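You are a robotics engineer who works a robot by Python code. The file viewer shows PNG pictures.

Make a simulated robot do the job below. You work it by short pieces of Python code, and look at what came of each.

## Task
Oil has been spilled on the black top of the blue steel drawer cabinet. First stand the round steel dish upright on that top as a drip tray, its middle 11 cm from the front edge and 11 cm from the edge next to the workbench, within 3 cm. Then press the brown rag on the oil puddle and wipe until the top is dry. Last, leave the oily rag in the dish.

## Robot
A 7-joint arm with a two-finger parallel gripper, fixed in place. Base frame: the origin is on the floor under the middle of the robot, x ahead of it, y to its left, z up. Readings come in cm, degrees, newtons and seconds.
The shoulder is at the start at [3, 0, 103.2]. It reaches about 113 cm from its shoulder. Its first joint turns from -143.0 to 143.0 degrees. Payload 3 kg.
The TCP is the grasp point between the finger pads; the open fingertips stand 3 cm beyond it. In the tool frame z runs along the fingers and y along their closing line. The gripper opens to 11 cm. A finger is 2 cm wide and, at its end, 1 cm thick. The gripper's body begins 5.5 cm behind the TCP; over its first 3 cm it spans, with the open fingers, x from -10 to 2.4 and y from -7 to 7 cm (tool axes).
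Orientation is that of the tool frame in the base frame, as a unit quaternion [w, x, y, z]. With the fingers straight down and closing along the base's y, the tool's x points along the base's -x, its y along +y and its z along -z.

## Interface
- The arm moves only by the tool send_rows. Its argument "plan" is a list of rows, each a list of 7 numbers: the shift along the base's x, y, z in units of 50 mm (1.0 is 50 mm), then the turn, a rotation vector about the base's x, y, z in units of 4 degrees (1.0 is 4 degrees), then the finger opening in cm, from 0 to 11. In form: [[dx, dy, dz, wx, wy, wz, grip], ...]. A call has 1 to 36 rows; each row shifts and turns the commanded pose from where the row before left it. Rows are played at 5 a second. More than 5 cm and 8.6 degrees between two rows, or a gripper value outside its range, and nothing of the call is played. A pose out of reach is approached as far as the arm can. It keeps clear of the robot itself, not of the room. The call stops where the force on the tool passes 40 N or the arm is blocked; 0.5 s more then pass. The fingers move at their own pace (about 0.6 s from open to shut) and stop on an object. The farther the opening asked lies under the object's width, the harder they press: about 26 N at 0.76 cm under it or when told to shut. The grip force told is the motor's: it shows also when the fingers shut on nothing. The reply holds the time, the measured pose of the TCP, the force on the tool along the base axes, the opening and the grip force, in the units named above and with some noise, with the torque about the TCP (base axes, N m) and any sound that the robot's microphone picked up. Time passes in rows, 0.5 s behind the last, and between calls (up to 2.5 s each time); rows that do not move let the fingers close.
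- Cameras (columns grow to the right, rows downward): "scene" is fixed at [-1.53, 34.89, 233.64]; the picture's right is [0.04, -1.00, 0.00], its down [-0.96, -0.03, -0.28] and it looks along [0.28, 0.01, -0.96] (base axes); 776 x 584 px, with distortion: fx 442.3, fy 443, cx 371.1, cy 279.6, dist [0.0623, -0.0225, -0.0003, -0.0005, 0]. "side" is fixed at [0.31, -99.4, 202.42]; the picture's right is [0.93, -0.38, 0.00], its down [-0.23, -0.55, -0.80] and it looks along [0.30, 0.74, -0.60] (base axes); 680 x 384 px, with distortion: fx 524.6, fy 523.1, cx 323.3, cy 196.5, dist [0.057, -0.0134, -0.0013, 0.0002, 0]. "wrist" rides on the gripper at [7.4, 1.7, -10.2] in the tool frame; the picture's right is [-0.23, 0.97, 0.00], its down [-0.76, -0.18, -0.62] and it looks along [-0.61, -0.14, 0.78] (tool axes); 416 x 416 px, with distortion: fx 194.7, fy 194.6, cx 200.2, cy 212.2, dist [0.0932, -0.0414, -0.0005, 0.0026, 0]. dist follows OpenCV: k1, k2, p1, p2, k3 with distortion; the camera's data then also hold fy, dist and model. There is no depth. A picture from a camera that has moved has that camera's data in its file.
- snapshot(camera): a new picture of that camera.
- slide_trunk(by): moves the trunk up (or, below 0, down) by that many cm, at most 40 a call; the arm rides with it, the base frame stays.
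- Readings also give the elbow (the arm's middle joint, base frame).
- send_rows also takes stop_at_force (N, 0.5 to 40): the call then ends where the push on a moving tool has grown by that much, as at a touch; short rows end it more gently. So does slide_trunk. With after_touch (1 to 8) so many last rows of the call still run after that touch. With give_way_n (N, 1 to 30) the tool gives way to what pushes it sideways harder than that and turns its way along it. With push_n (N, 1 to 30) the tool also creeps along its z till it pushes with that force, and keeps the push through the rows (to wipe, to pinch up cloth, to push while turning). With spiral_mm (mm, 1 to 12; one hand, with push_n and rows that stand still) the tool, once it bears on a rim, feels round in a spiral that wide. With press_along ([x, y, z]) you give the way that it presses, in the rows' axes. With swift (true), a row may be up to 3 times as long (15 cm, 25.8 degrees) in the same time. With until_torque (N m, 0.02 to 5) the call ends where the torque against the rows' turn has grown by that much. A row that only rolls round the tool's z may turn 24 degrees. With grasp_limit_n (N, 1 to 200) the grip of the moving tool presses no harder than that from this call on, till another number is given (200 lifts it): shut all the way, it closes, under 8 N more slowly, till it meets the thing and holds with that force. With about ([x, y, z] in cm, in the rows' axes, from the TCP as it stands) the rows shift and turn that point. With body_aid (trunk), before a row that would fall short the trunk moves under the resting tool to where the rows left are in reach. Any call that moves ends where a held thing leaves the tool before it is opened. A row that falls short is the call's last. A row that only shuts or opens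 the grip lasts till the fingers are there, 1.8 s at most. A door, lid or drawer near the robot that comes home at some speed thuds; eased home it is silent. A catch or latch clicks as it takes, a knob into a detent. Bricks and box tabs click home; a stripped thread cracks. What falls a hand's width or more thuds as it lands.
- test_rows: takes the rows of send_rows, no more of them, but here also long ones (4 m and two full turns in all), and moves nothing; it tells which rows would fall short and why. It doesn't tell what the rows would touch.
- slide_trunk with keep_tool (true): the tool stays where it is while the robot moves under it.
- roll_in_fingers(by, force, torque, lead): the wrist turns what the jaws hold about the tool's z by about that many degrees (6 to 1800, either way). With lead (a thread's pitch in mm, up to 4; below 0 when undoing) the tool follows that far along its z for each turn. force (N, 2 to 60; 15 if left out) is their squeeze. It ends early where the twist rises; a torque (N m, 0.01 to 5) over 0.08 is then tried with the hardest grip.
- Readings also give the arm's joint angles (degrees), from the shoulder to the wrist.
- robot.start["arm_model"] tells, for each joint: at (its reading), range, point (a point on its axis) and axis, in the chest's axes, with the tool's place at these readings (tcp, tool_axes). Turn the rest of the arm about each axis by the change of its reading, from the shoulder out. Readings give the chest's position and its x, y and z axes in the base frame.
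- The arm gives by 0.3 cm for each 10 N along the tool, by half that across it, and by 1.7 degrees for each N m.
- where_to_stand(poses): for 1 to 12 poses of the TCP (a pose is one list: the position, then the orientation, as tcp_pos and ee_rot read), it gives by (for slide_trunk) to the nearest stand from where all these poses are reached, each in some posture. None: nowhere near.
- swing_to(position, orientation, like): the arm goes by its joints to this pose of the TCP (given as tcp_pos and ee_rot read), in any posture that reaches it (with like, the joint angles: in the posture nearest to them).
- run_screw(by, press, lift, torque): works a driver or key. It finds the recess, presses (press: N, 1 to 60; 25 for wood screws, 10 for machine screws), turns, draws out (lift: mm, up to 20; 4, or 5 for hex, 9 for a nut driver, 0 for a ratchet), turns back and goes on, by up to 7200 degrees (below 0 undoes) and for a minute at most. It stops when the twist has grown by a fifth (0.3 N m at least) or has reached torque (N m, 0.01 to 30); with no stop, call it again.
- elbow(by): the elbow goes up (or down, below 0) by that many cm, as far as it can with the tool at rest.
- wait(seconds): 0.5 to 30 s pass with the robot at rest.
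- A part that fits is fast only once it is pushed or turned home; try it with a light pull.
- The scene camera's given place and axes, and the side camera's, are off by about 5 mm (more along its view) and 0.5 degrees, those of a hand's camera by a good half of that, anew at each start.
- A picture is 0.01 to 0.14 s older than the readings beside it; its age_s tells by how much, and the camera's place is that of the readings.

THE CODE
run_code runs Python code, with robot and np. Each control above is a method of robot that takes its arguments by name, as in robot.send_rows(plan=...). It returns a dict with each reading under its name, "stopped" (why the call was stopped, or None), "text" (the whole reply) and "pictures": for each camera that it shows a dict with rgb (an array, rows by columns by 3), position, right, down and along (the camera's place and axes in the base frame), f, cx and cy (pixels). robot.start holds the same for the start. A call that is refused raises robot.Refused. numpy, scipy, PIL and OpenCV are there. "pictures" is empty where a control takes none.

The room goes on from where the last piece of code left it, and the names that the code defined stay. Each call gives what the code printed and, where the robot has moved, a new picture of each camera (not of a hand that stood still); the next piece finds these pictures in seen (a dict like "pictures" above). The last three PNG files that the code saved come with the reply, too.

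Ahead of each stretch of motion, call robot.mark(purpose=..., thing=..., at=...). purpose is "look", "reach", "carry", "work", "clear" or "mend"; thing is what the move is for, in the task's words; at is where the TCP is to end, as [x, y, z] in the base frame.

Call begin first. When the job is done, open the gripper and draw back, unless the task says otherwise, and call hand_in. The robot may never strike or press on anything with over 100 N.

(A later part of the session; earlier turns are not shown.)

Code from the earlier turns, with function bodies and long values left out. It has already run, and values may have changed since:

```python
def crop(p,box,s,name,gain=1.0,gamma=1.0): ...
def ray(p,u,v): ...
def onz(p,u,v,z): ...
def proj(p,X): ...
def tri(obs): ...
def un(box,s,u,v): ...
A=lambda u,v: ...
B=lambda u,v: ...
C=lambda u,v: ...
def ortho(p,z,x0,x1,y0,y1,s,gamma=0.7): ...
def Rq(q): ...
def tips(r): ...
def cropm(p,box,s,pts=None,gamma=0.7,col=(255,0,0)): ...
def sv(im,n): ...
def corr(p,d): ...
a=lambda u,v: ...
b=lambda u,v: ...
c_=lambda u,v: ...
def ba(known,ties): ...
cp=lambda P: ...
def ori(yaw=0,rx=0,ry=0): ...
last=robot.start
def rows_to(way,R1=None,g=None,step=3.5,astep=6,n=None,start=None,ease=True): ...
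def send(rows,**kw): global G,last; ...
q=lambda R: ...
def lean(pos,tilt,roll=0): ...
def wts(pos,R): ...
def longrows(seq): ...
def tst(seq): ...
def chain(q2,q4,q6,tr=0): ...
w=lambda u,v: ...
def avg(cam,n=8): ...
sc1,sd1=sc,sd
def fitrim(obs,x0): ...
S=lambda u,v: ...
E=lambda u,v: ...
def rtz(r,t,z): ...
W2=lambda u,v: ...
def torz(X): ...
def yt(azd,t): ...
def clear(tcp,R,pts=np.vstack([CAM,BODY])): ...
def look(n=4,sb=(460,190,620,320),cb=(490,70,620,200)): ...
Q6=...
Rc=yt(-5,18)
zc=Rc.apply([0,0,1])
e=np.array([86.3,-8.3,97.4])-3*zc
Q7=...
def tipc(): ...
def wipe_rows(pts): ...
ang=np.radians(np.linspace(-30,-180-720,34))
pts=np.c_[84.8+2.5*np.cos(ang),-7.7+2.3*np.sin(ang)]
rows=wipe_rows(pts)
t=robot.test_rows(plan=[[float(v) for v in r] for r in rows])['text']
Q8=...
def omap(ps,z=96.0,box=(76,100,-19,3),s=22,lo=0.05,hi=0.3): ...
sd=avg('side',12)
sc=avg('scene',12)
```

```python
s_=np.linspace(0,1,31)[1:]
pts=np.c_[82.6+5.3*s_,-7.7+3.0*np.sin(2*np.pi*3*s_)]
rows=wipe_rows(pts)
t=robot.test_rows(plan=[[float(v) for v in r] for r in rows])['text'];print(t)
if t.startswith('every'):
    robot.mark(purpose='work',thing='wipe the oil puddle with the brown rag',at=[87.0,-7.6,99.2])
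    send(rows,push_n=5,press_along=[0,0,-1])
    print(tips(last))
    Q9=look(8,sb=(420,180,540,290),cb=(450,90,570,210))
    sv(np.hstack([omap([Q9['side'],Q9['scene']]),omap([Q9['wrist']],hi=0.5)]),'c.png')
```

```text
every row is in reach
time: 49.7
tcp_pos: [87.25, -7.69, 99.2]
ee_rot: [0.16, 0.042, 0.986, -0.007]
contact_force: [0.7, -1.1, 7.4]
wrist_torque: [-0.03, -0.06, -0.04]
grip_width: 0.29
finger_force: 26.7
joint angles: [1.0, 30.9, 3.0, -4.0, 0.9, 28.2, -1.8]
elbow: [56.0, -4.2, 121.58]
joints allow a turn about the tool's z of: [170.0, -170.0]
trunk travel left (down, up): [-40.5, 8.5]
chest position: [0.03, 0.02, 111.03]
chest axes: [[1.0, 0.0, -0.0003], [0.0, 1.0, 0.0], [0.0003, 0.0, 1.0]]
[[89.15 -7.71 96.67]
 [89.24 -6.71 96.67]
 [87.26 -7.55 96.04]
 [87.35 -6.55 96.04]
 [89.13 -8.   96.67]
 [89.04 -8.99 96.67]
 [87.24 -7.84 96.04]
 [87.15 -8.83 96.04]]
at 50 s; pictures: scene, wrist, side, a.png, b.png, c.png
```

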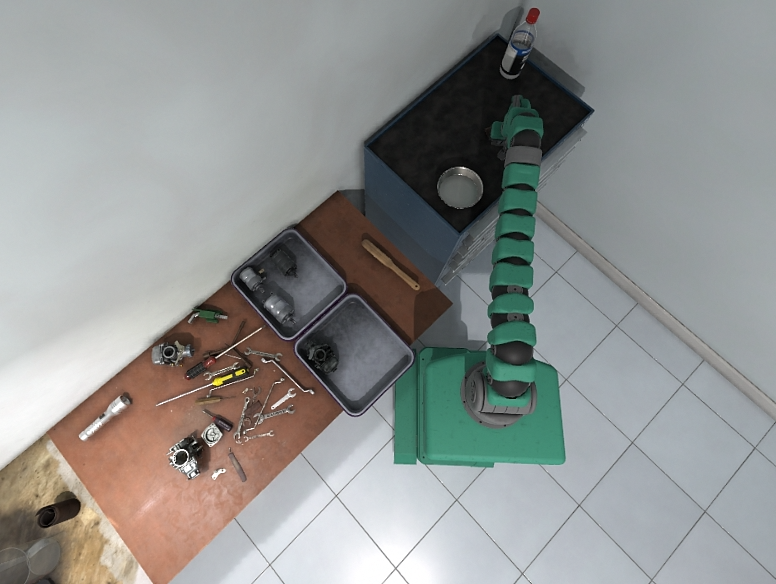

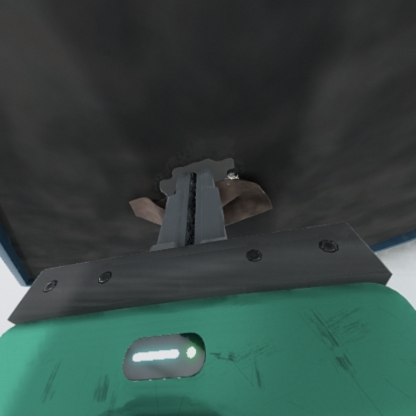

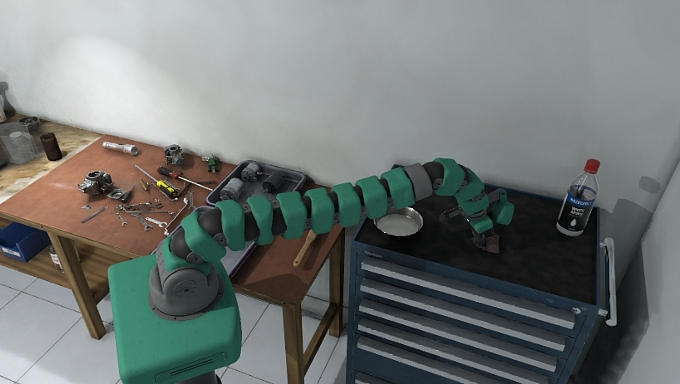

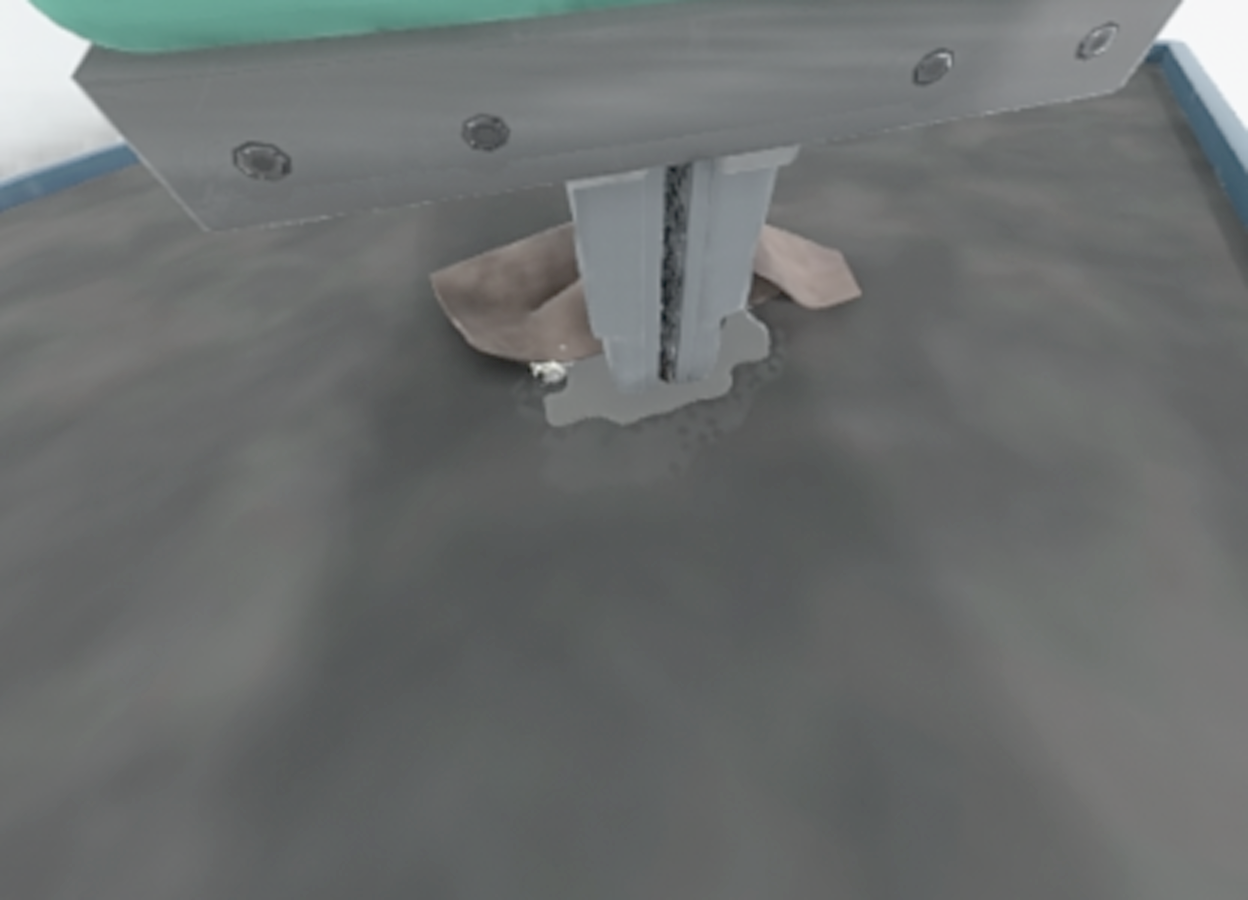

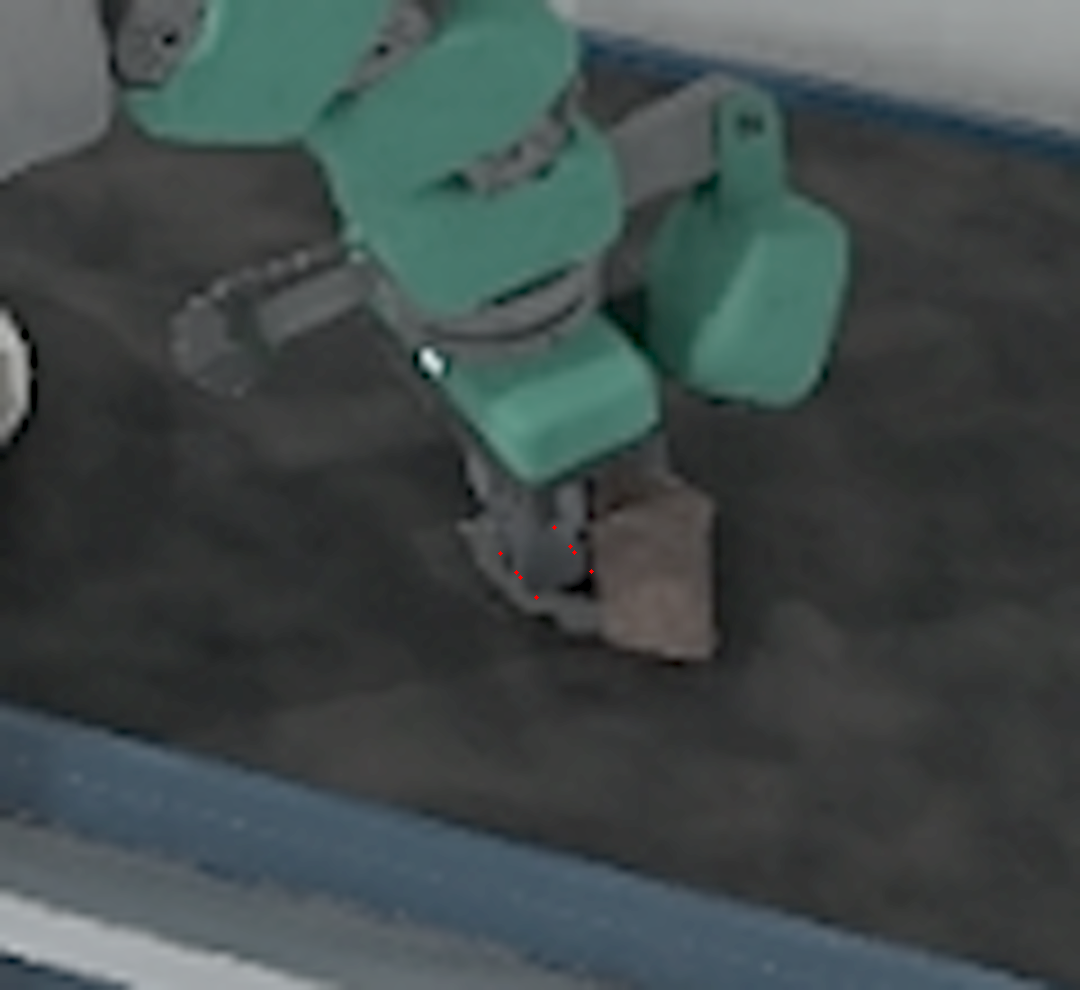

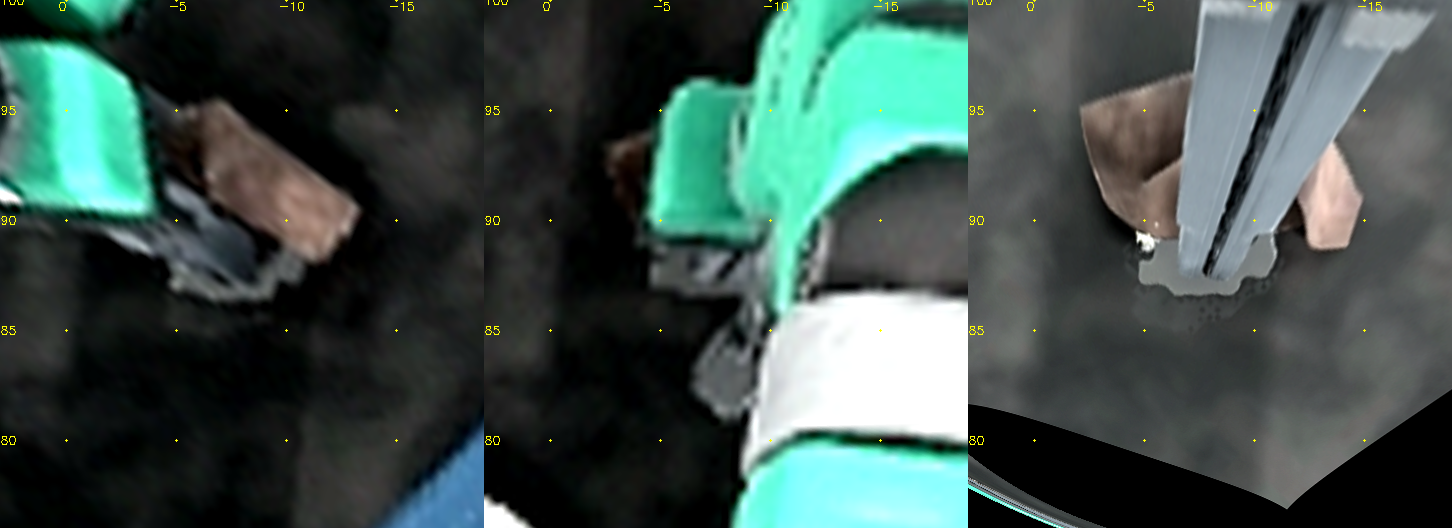

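```python
robot.mark(purpose='work',thing='wipe the oil puddle with the brown rag',at=[82.6,-8.0,99.4])
rows=wipe_rows(np.c_[np.array([87.7,86.8,85.8,84.8,84.0,83.5]),np.linspace(-7.8,-8.1,6)])
rows[0][2]=0.06
send(rows)
p0=np.array(last['tcp_pos'])
robot.mark(purpose='mend',thing='brown rag (grip it anew at its middle)',at=[87.0,-8.0,100.0])
send([[0,0,0,0,0,0,2.5],[0,0,0.1,0,0,0,4.5],[-0.02,0,0.25,0,0,0,4.5],[0.0,0,0.3,0,0,0,4.5],[0.1,0,0.25,0,0,0,4.5],[0.15,0,0.1,0,0,0,4.5]])
Q10=look(6,sb=(420,180,540,290),cb=(450,90,570,210))
```

```text
time: 51.3
tcp_pos: [82.57, -7.79, 99.3]
ee_rot: [0.159, 0.042, 0.986, -0.006]
contact_force: [0.7, 0.3, 1.6]
wrist_torque: [0.0, -0.04, -0.02]
grip_width: 0.29
finger_force: 26.4
joint angles: [-1.2, 23.9, 4.9, 7.6, -2.1, 19.8, -3.1]
elbow: [52.89, -3.98, 130.4]
joints allow a turn about the tool's z of: [180.0, -180.0]
trunk travel left (down, up): [-40.5, 8.5]
chest position: [0.07, 0.02, 111.02]
chest axes: [[1.0, 0.0, -0.0007], [0.0, 1.0, 0.0], [0.0007, 0.0, 1.0]]
time: 53.5
tcp_pos: [83.57, -7.81, 104.37]
ee_rot: [0.158, 0.042, 0.987, -0.006]
contact_force: [-0.3, -0.1, 0.1]
wrist_torque: [0.04, 0.03, 0.0]
grip_width: 4.52
finger_force: 0.1
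joint angles: [-1.0, 24.1, 4.6, 4.8, -1.7, 23.4, -3.0]
elbow: [53.03, -4.19, 131.81]
joints allow a turn about the tool's z of: [180.0, -180.0]
trunk travel left (down, up): [-40.5, 8.5]
chest position: [0.08, 0.02, 111.02]
chest axes: [[1.0, 0.0, -0.0008], [0.0, 1.0, 0.0], [0.0008, 0.0, 1.0]]
at 53 s; pictures: scene, wrist, side, a.png, b.png, c.png
```

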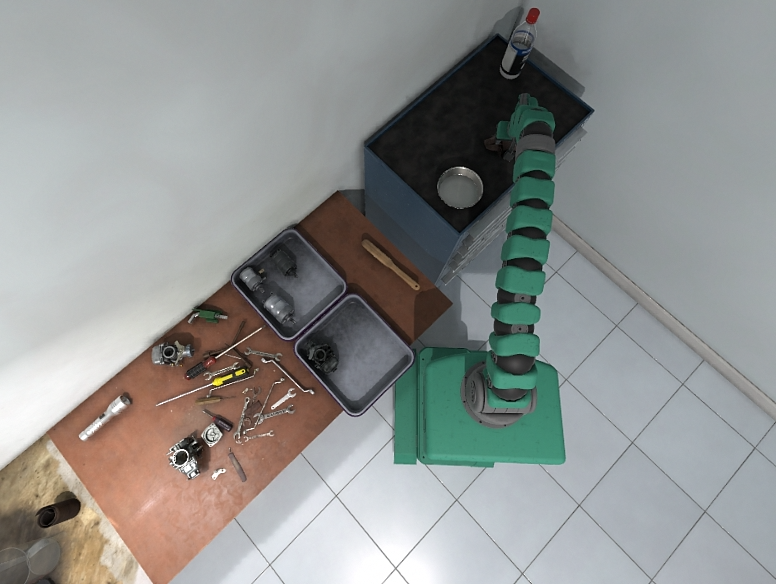

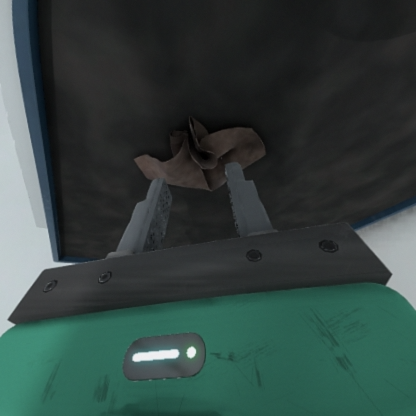

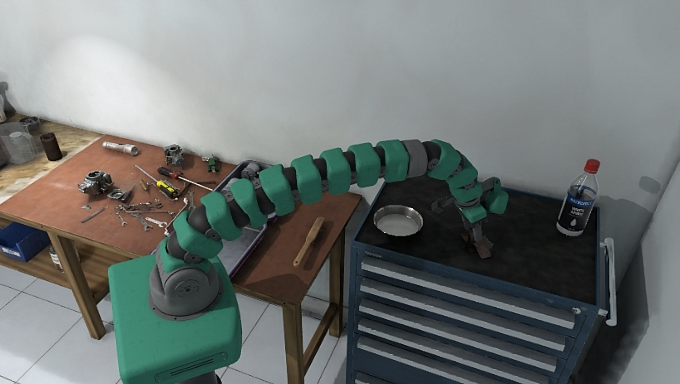

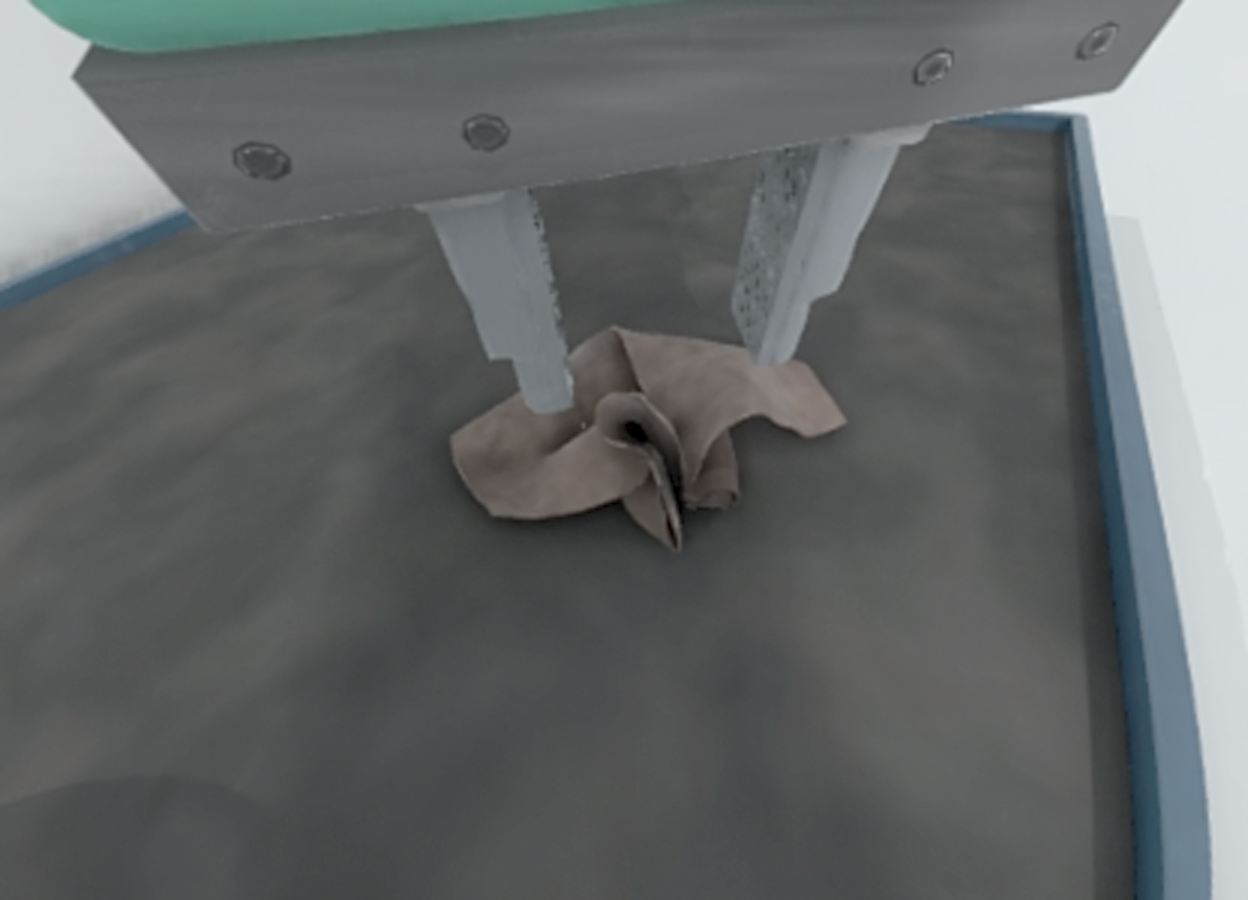

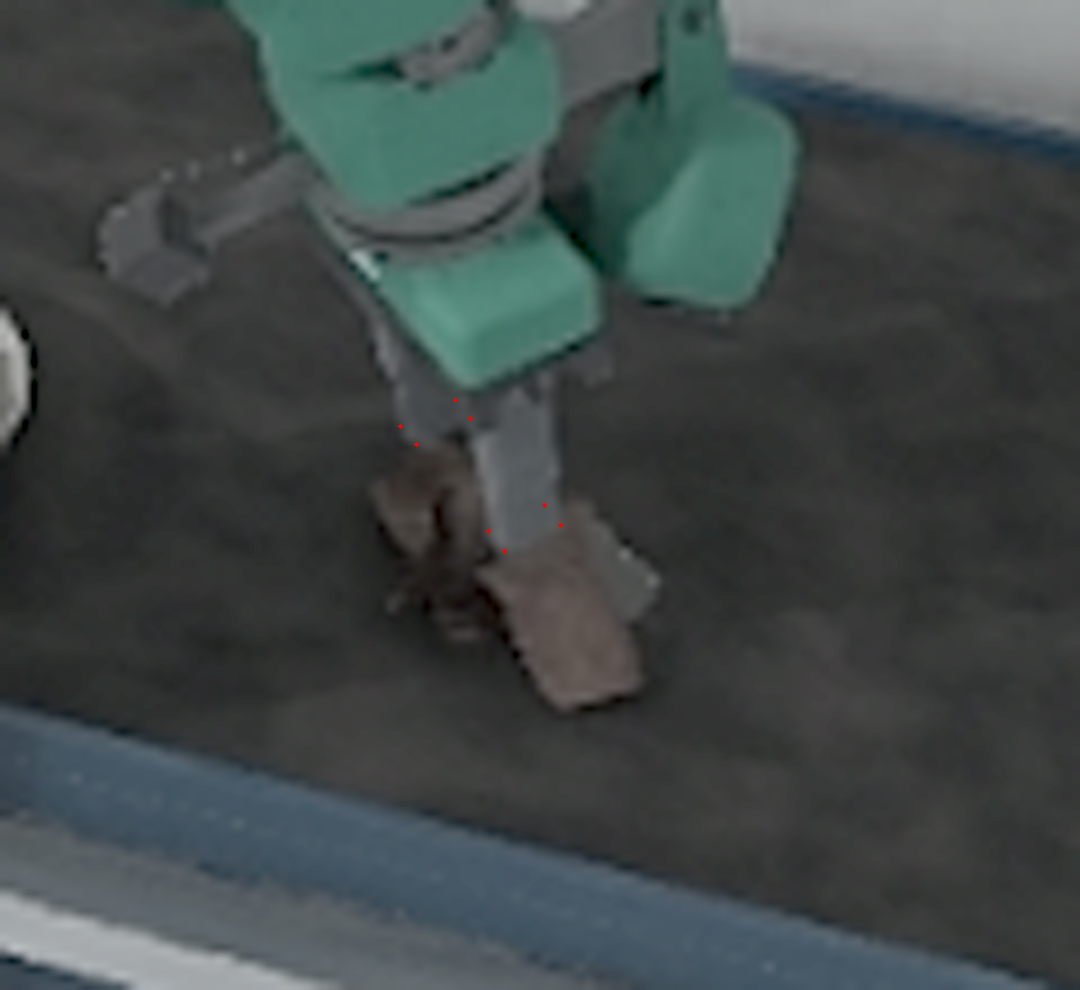

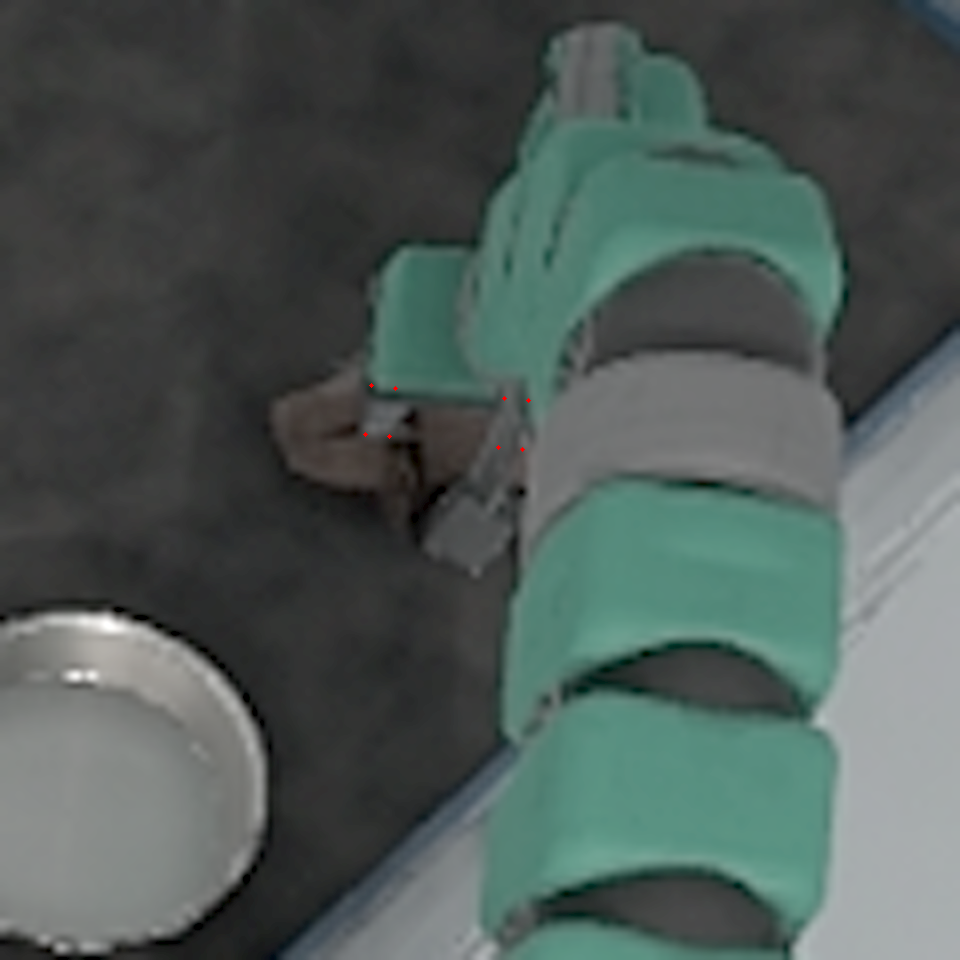

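```python
WF=lambda Q,u,v:(Q['wrist'],*w(1247-u,899-v))
SD=lambda Q,u,v:(Q['side'],*un((420,180),9,u,v))
SC=lambda Q,u,v:(Q['scene'],*un((450,90),8,u,v))
Q=Q10
for n,o in dict(near=[WF(Q,678,550),SD(Q,390,606),SC(Q,400,530)],r1=[WF(Q,812,437),SD(Q,562,711)],r2=[WF(Q,846,422),SD(Q,642,688)],peak=[WF(Q,615,327),SD(Q,582,502)],l1=[WF(Q,450,438),SC(Q,274,405)],l2=[WF(Q,495,515),SC(Q,293,468),SD(Q,372,490)],rr=[WF(Q,735,505),SD(Q,455,637)]).items():
    print(n,*tri(o))
sv(np.hstack([omap([Q['side'],Q['scene']],z=97,hi=0.4),omap([Q['wrist']],z=97,hi=0.4,lo=0)]),'c.png')
```

```text
near [82.46 -7.48 96.15] [0.11, 0.07, 0.07]
r1 [ 85.08 -13.25  95.46] [0.01, 0.01]
r2 [ 85.92 -14.56  96.4 ] [1.11, 1.11]
peak [89.18 -7.8  98.72] [0.03, 0.03]
l1 [87.71 -1.89 97.28] [0.01, 0.01]
l2 [84.92 -2.82 96.69] [0.13, 0.12, 0.15]
rr [83.32 -9.61 96.17] [0.1, 0.1]
at 53 s; pictures: c.png
```

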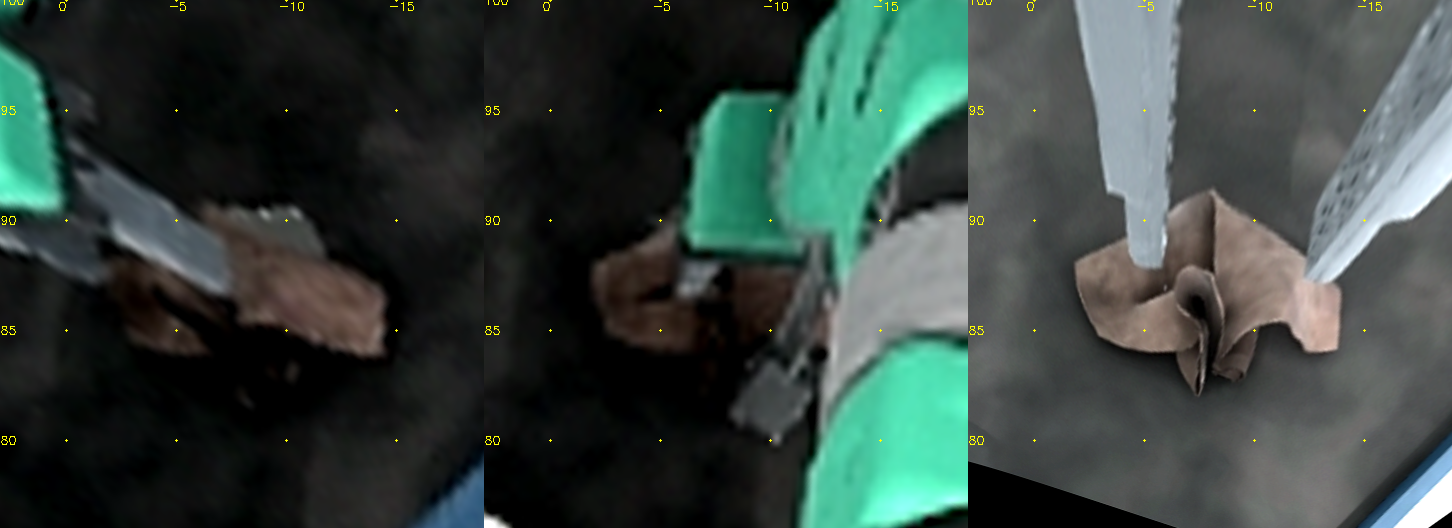

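```python
Rc=yt(-5,20);zc=Rc.apply([0,0,1])
e=np.array([87.3,-7.8,97.9])-3*zc
rows=rows_to([e+[-0.6,0,2.4],e],Rc,3.0,n=6,ease=False)+[[0,0,-0.05,0,0,0,3.0]]*8
t=robot.test_rows(plan=[[float(v) for v in r] for r in rows])['text'];print(t)
if t.startswith('every'):
    robot.mark(purpose='work',thing='press the brown rag on the oil puddle',at=[float(v) for v in e+[0,0,-1.2]])
    send(rows,stop_at_force=6)
    print(tips(last))
    Q11=look(sb=(420,180,540,290),cb=(450,90,570,210))
```

```text
every row is in reach
time: 57.5
tcp_pos: [86.45, -7.73, 99.66]
ee_rot: [0.174, 0.044, 0.984, -0.009]
contact_force: [-0.9, 0.8, 2.5]
wrist_torque: [-0.06, 0.0, 0.01]
grip_width: 3.0
finger_force: 0.0
joint angles: [-1.0, 27.3, 4.3, 2.0, -0.5, 23.3, -2.5]
elbow: [54.64, -3.85, 126.5]
joints allow a turn about the tool's z of: [180.0, -170.0]
trunk travel left (down, up): [-40.5, 8.5]
chest position: [0.08, 0.02, 111.02]
chest axes: [[1.0, 0.0, -0.0008], [0.0, 1.0, 0.0], [0.0008, 0.0, 1.0]]
stopped in row 14: the force on the tool changed by as much as was asked; the commanded pose now lies on the row's line, as far along as the tool got
[[ 88.54  -6.42  97.18]
 [ 88.63  -5.42  97.18]
 [ 86.67  -6.25  96.5 ]
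 [ 86.76  -5.26  96.49]
 [ 88.28  -9.41  97.19]
 [ 88.19 -10.4   97.19]
 [ 86.4   -9.24  96.5 ]
 [ 86.31 -10.24  96.51]]
at 58 s; pictures: scene, wrist, side, a.png, b.png, c.png
```

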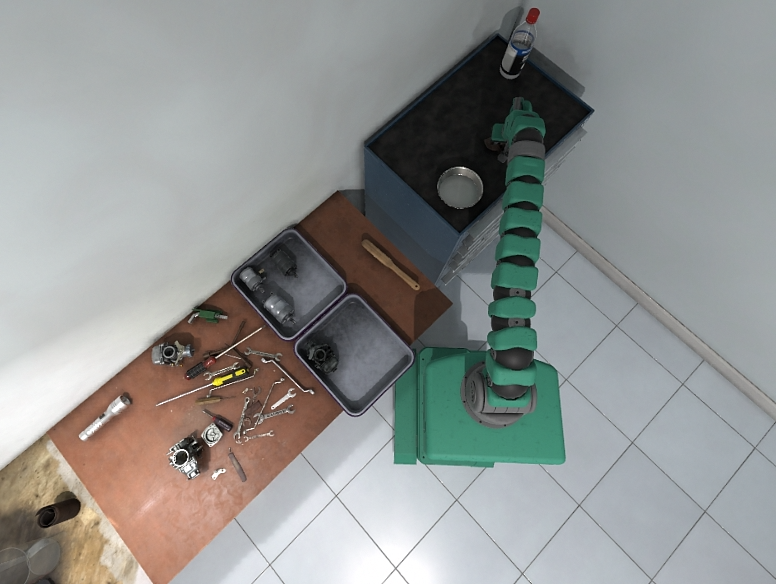

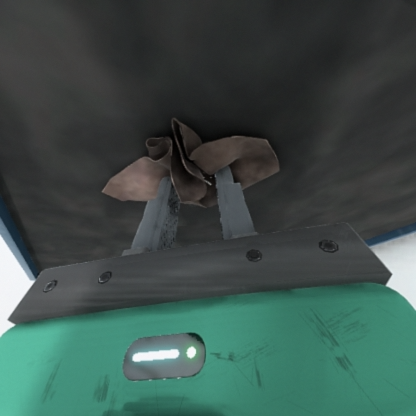

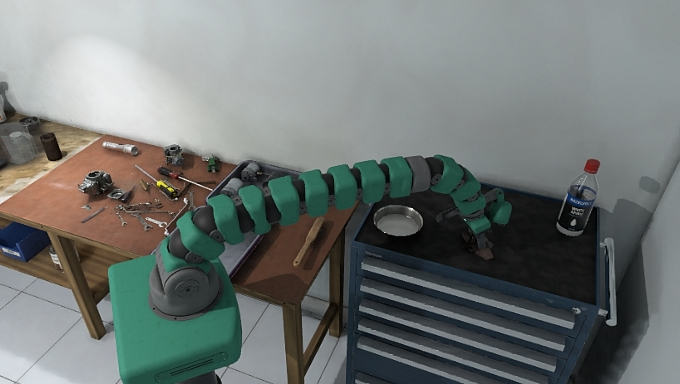

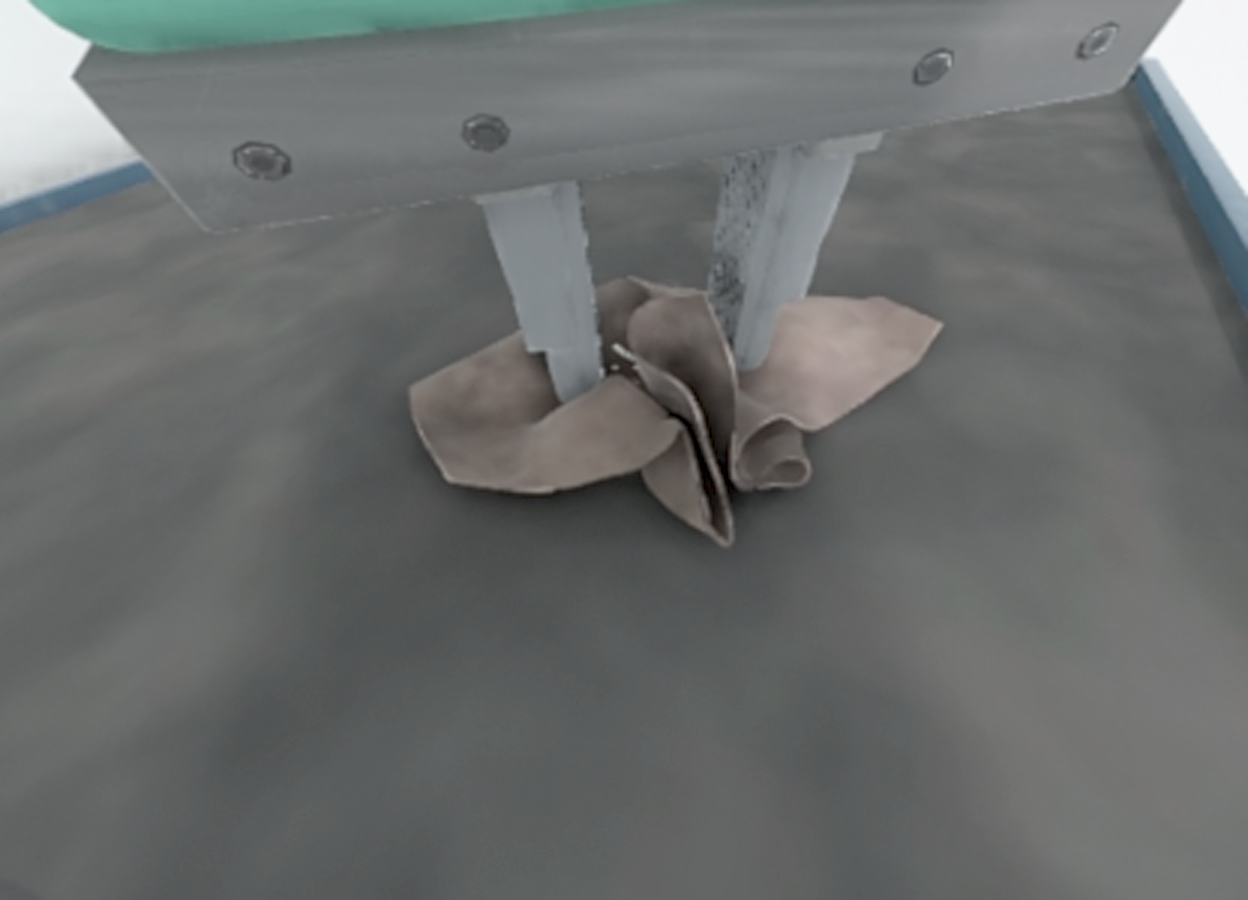

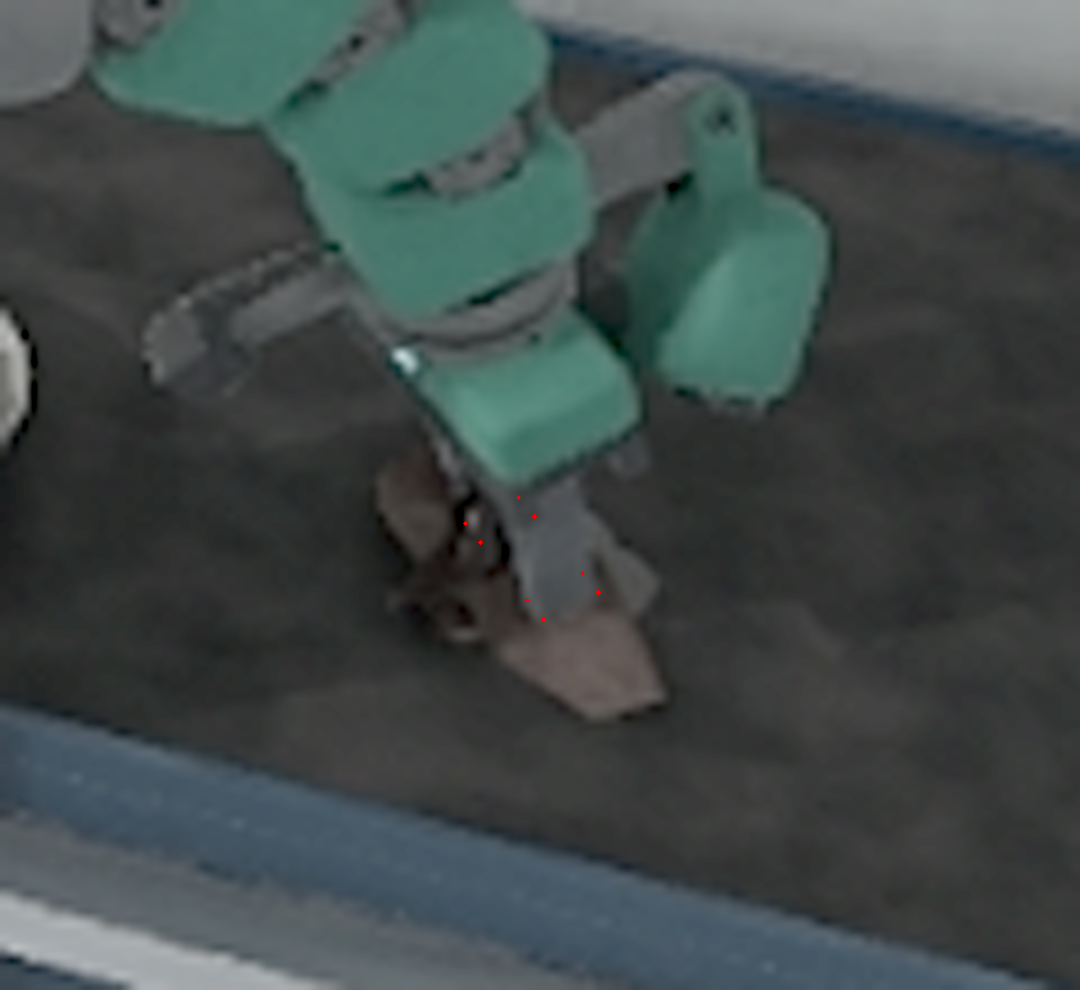

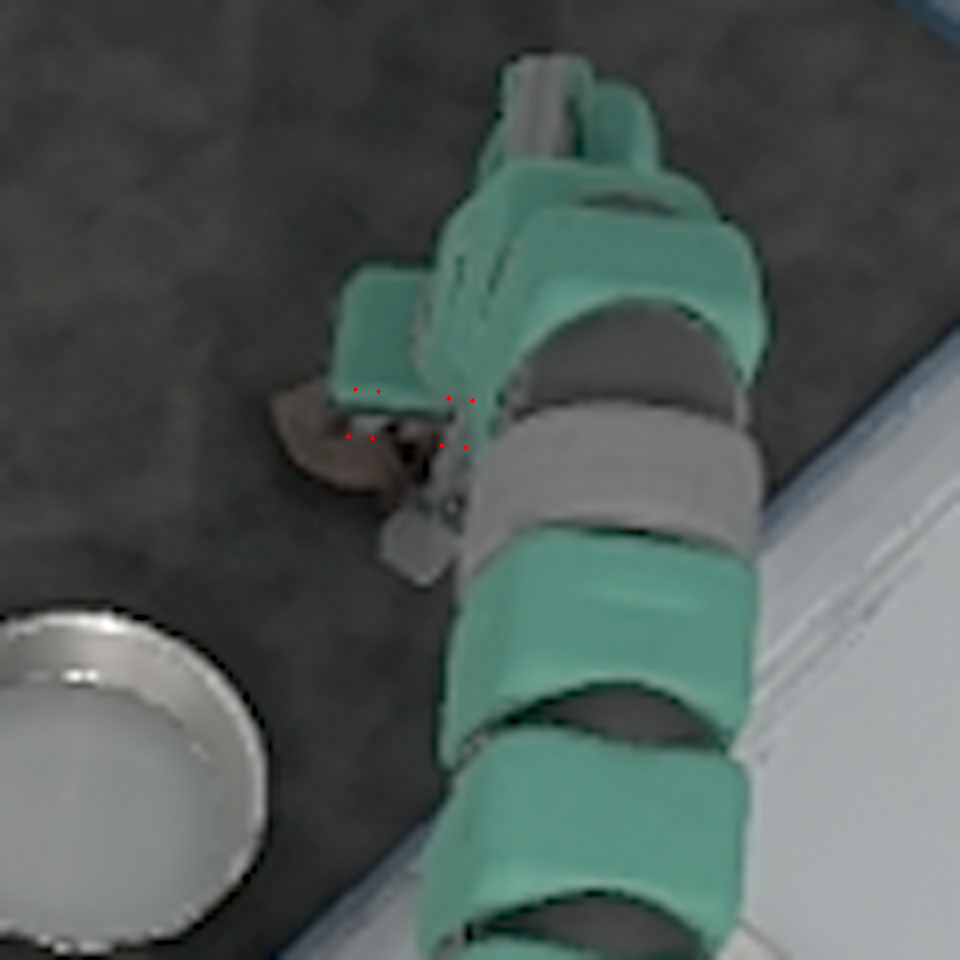

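```python
send([[0,0,0,0,0,0,0]])
R0_=Rq(last['ee_rot']);Rc=yt(-5,27);zc=Rc.apply([0,0,1])
low=np.array(last['tcp_pos'])+R0_.apply([1,0,3])
e=np.array([89.3,-8.0,low[2]])-Rc.apply([1,0,3])
rows=rows_to([e],Rc,0,n=10,ease=False)
t=robot.test_rows(plan=[[float(v) for v in r] for r in rows]+[[0.4,0,0,0,0,0,0],[0,-0.6,0,0,0,0,0]])['text'];print(t)
if last['stopped'] is None and robot.test_rows(plan=[[float(v) for v in r] for r in rows])['text'].startswith('every'):
    robot.mark(purpose='work',thing='wipe the oil puddle with the brown rag',at=[float(v) for v in e])
    send(rows,push_n=7,press_along=[0,0,-1])
    print(tips(last))
Q12=look(sb=(420,180,540,290),cb=(450,90,570,210))
```

```text
time: 62.8
tcp_pos: [86.42, -7.7, 99.69]
ee_rot: [0.174, 0.045, 0.984, -0.01]
contact_force: [-0.8, -1.6, 2.2]
mean force: [-0.44, -0.92, 2.64]
wrist_torque: [-0.02, 0.0, 0.01]
grip_width: 0.32
finger_force: 5.3
joint angles: [-1.1, 27.3, 4.3, 2.0, -0.7, 23.3, -2.3]
elbow: [54.64, -3.85, 126.5]
joints allow a turn about the tool's z of: [180.0, -170.0]
trunk travel left (down, up): [-40.5, 8.5]
chest position: [0.06, 0.02, 111.03]
chest axes: [[1.0, 0.0, -0.0007], [0.0, 1.0, 0.0], [0.0007, 0.0, 1.0]]
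would fall short: row 12 (row 12: the arm can't take that pose from this posture; short by 2.0 cm and 0.0 degrees; no clear posture reaches the last pose from here; it does with the tool turned by [9.0, -11.0, 5.0] degrees about the base axes; with body_aid the robot looks for a place from which the rows are in reach)
time: 65.2
tcp_pos: [88.6, -7.96, 99.51]
ee_rot: [0.231, 0.039, 0.972, -0.008]
contact_force: [-2.6, 0.5, 6.1]
wrist_torque: [-0.01, 0.05, -0.03]
grip_width: 0.29
finger_force: 4.7
joint angles: [-0.9, 27.2, 4.4, 3.0, 0.4, 19.8, -3.6]
elbow: [54.71, -4.15, 125.67]
joints allow a turn about the tool's z of: [180.0, -180.0]
trunk travel left (down, up): [-40.5, 8.5]
chest position: [0.02, 0.02, 111.03]
chest axes: [[1.0, 0.0, -0.0002], [0.0, 1.0, 0.0], [0.0002, 0.0, 1.0]]
[[90.85 -7.99 97.28]
 [90.93 -6.99 97.28]
 [89.07 -7.84 96.38]
 [89.15 -6.85 96.38]
 [90.82 -8.28 97.28]
 [90.74 -9.27 97.28]
 [89.04 -8.13 96.38]
 [88.96 -9.13 96.38]]
at 65 s; pictures: scene, wrist, side, a.png, b.png, c.png
```

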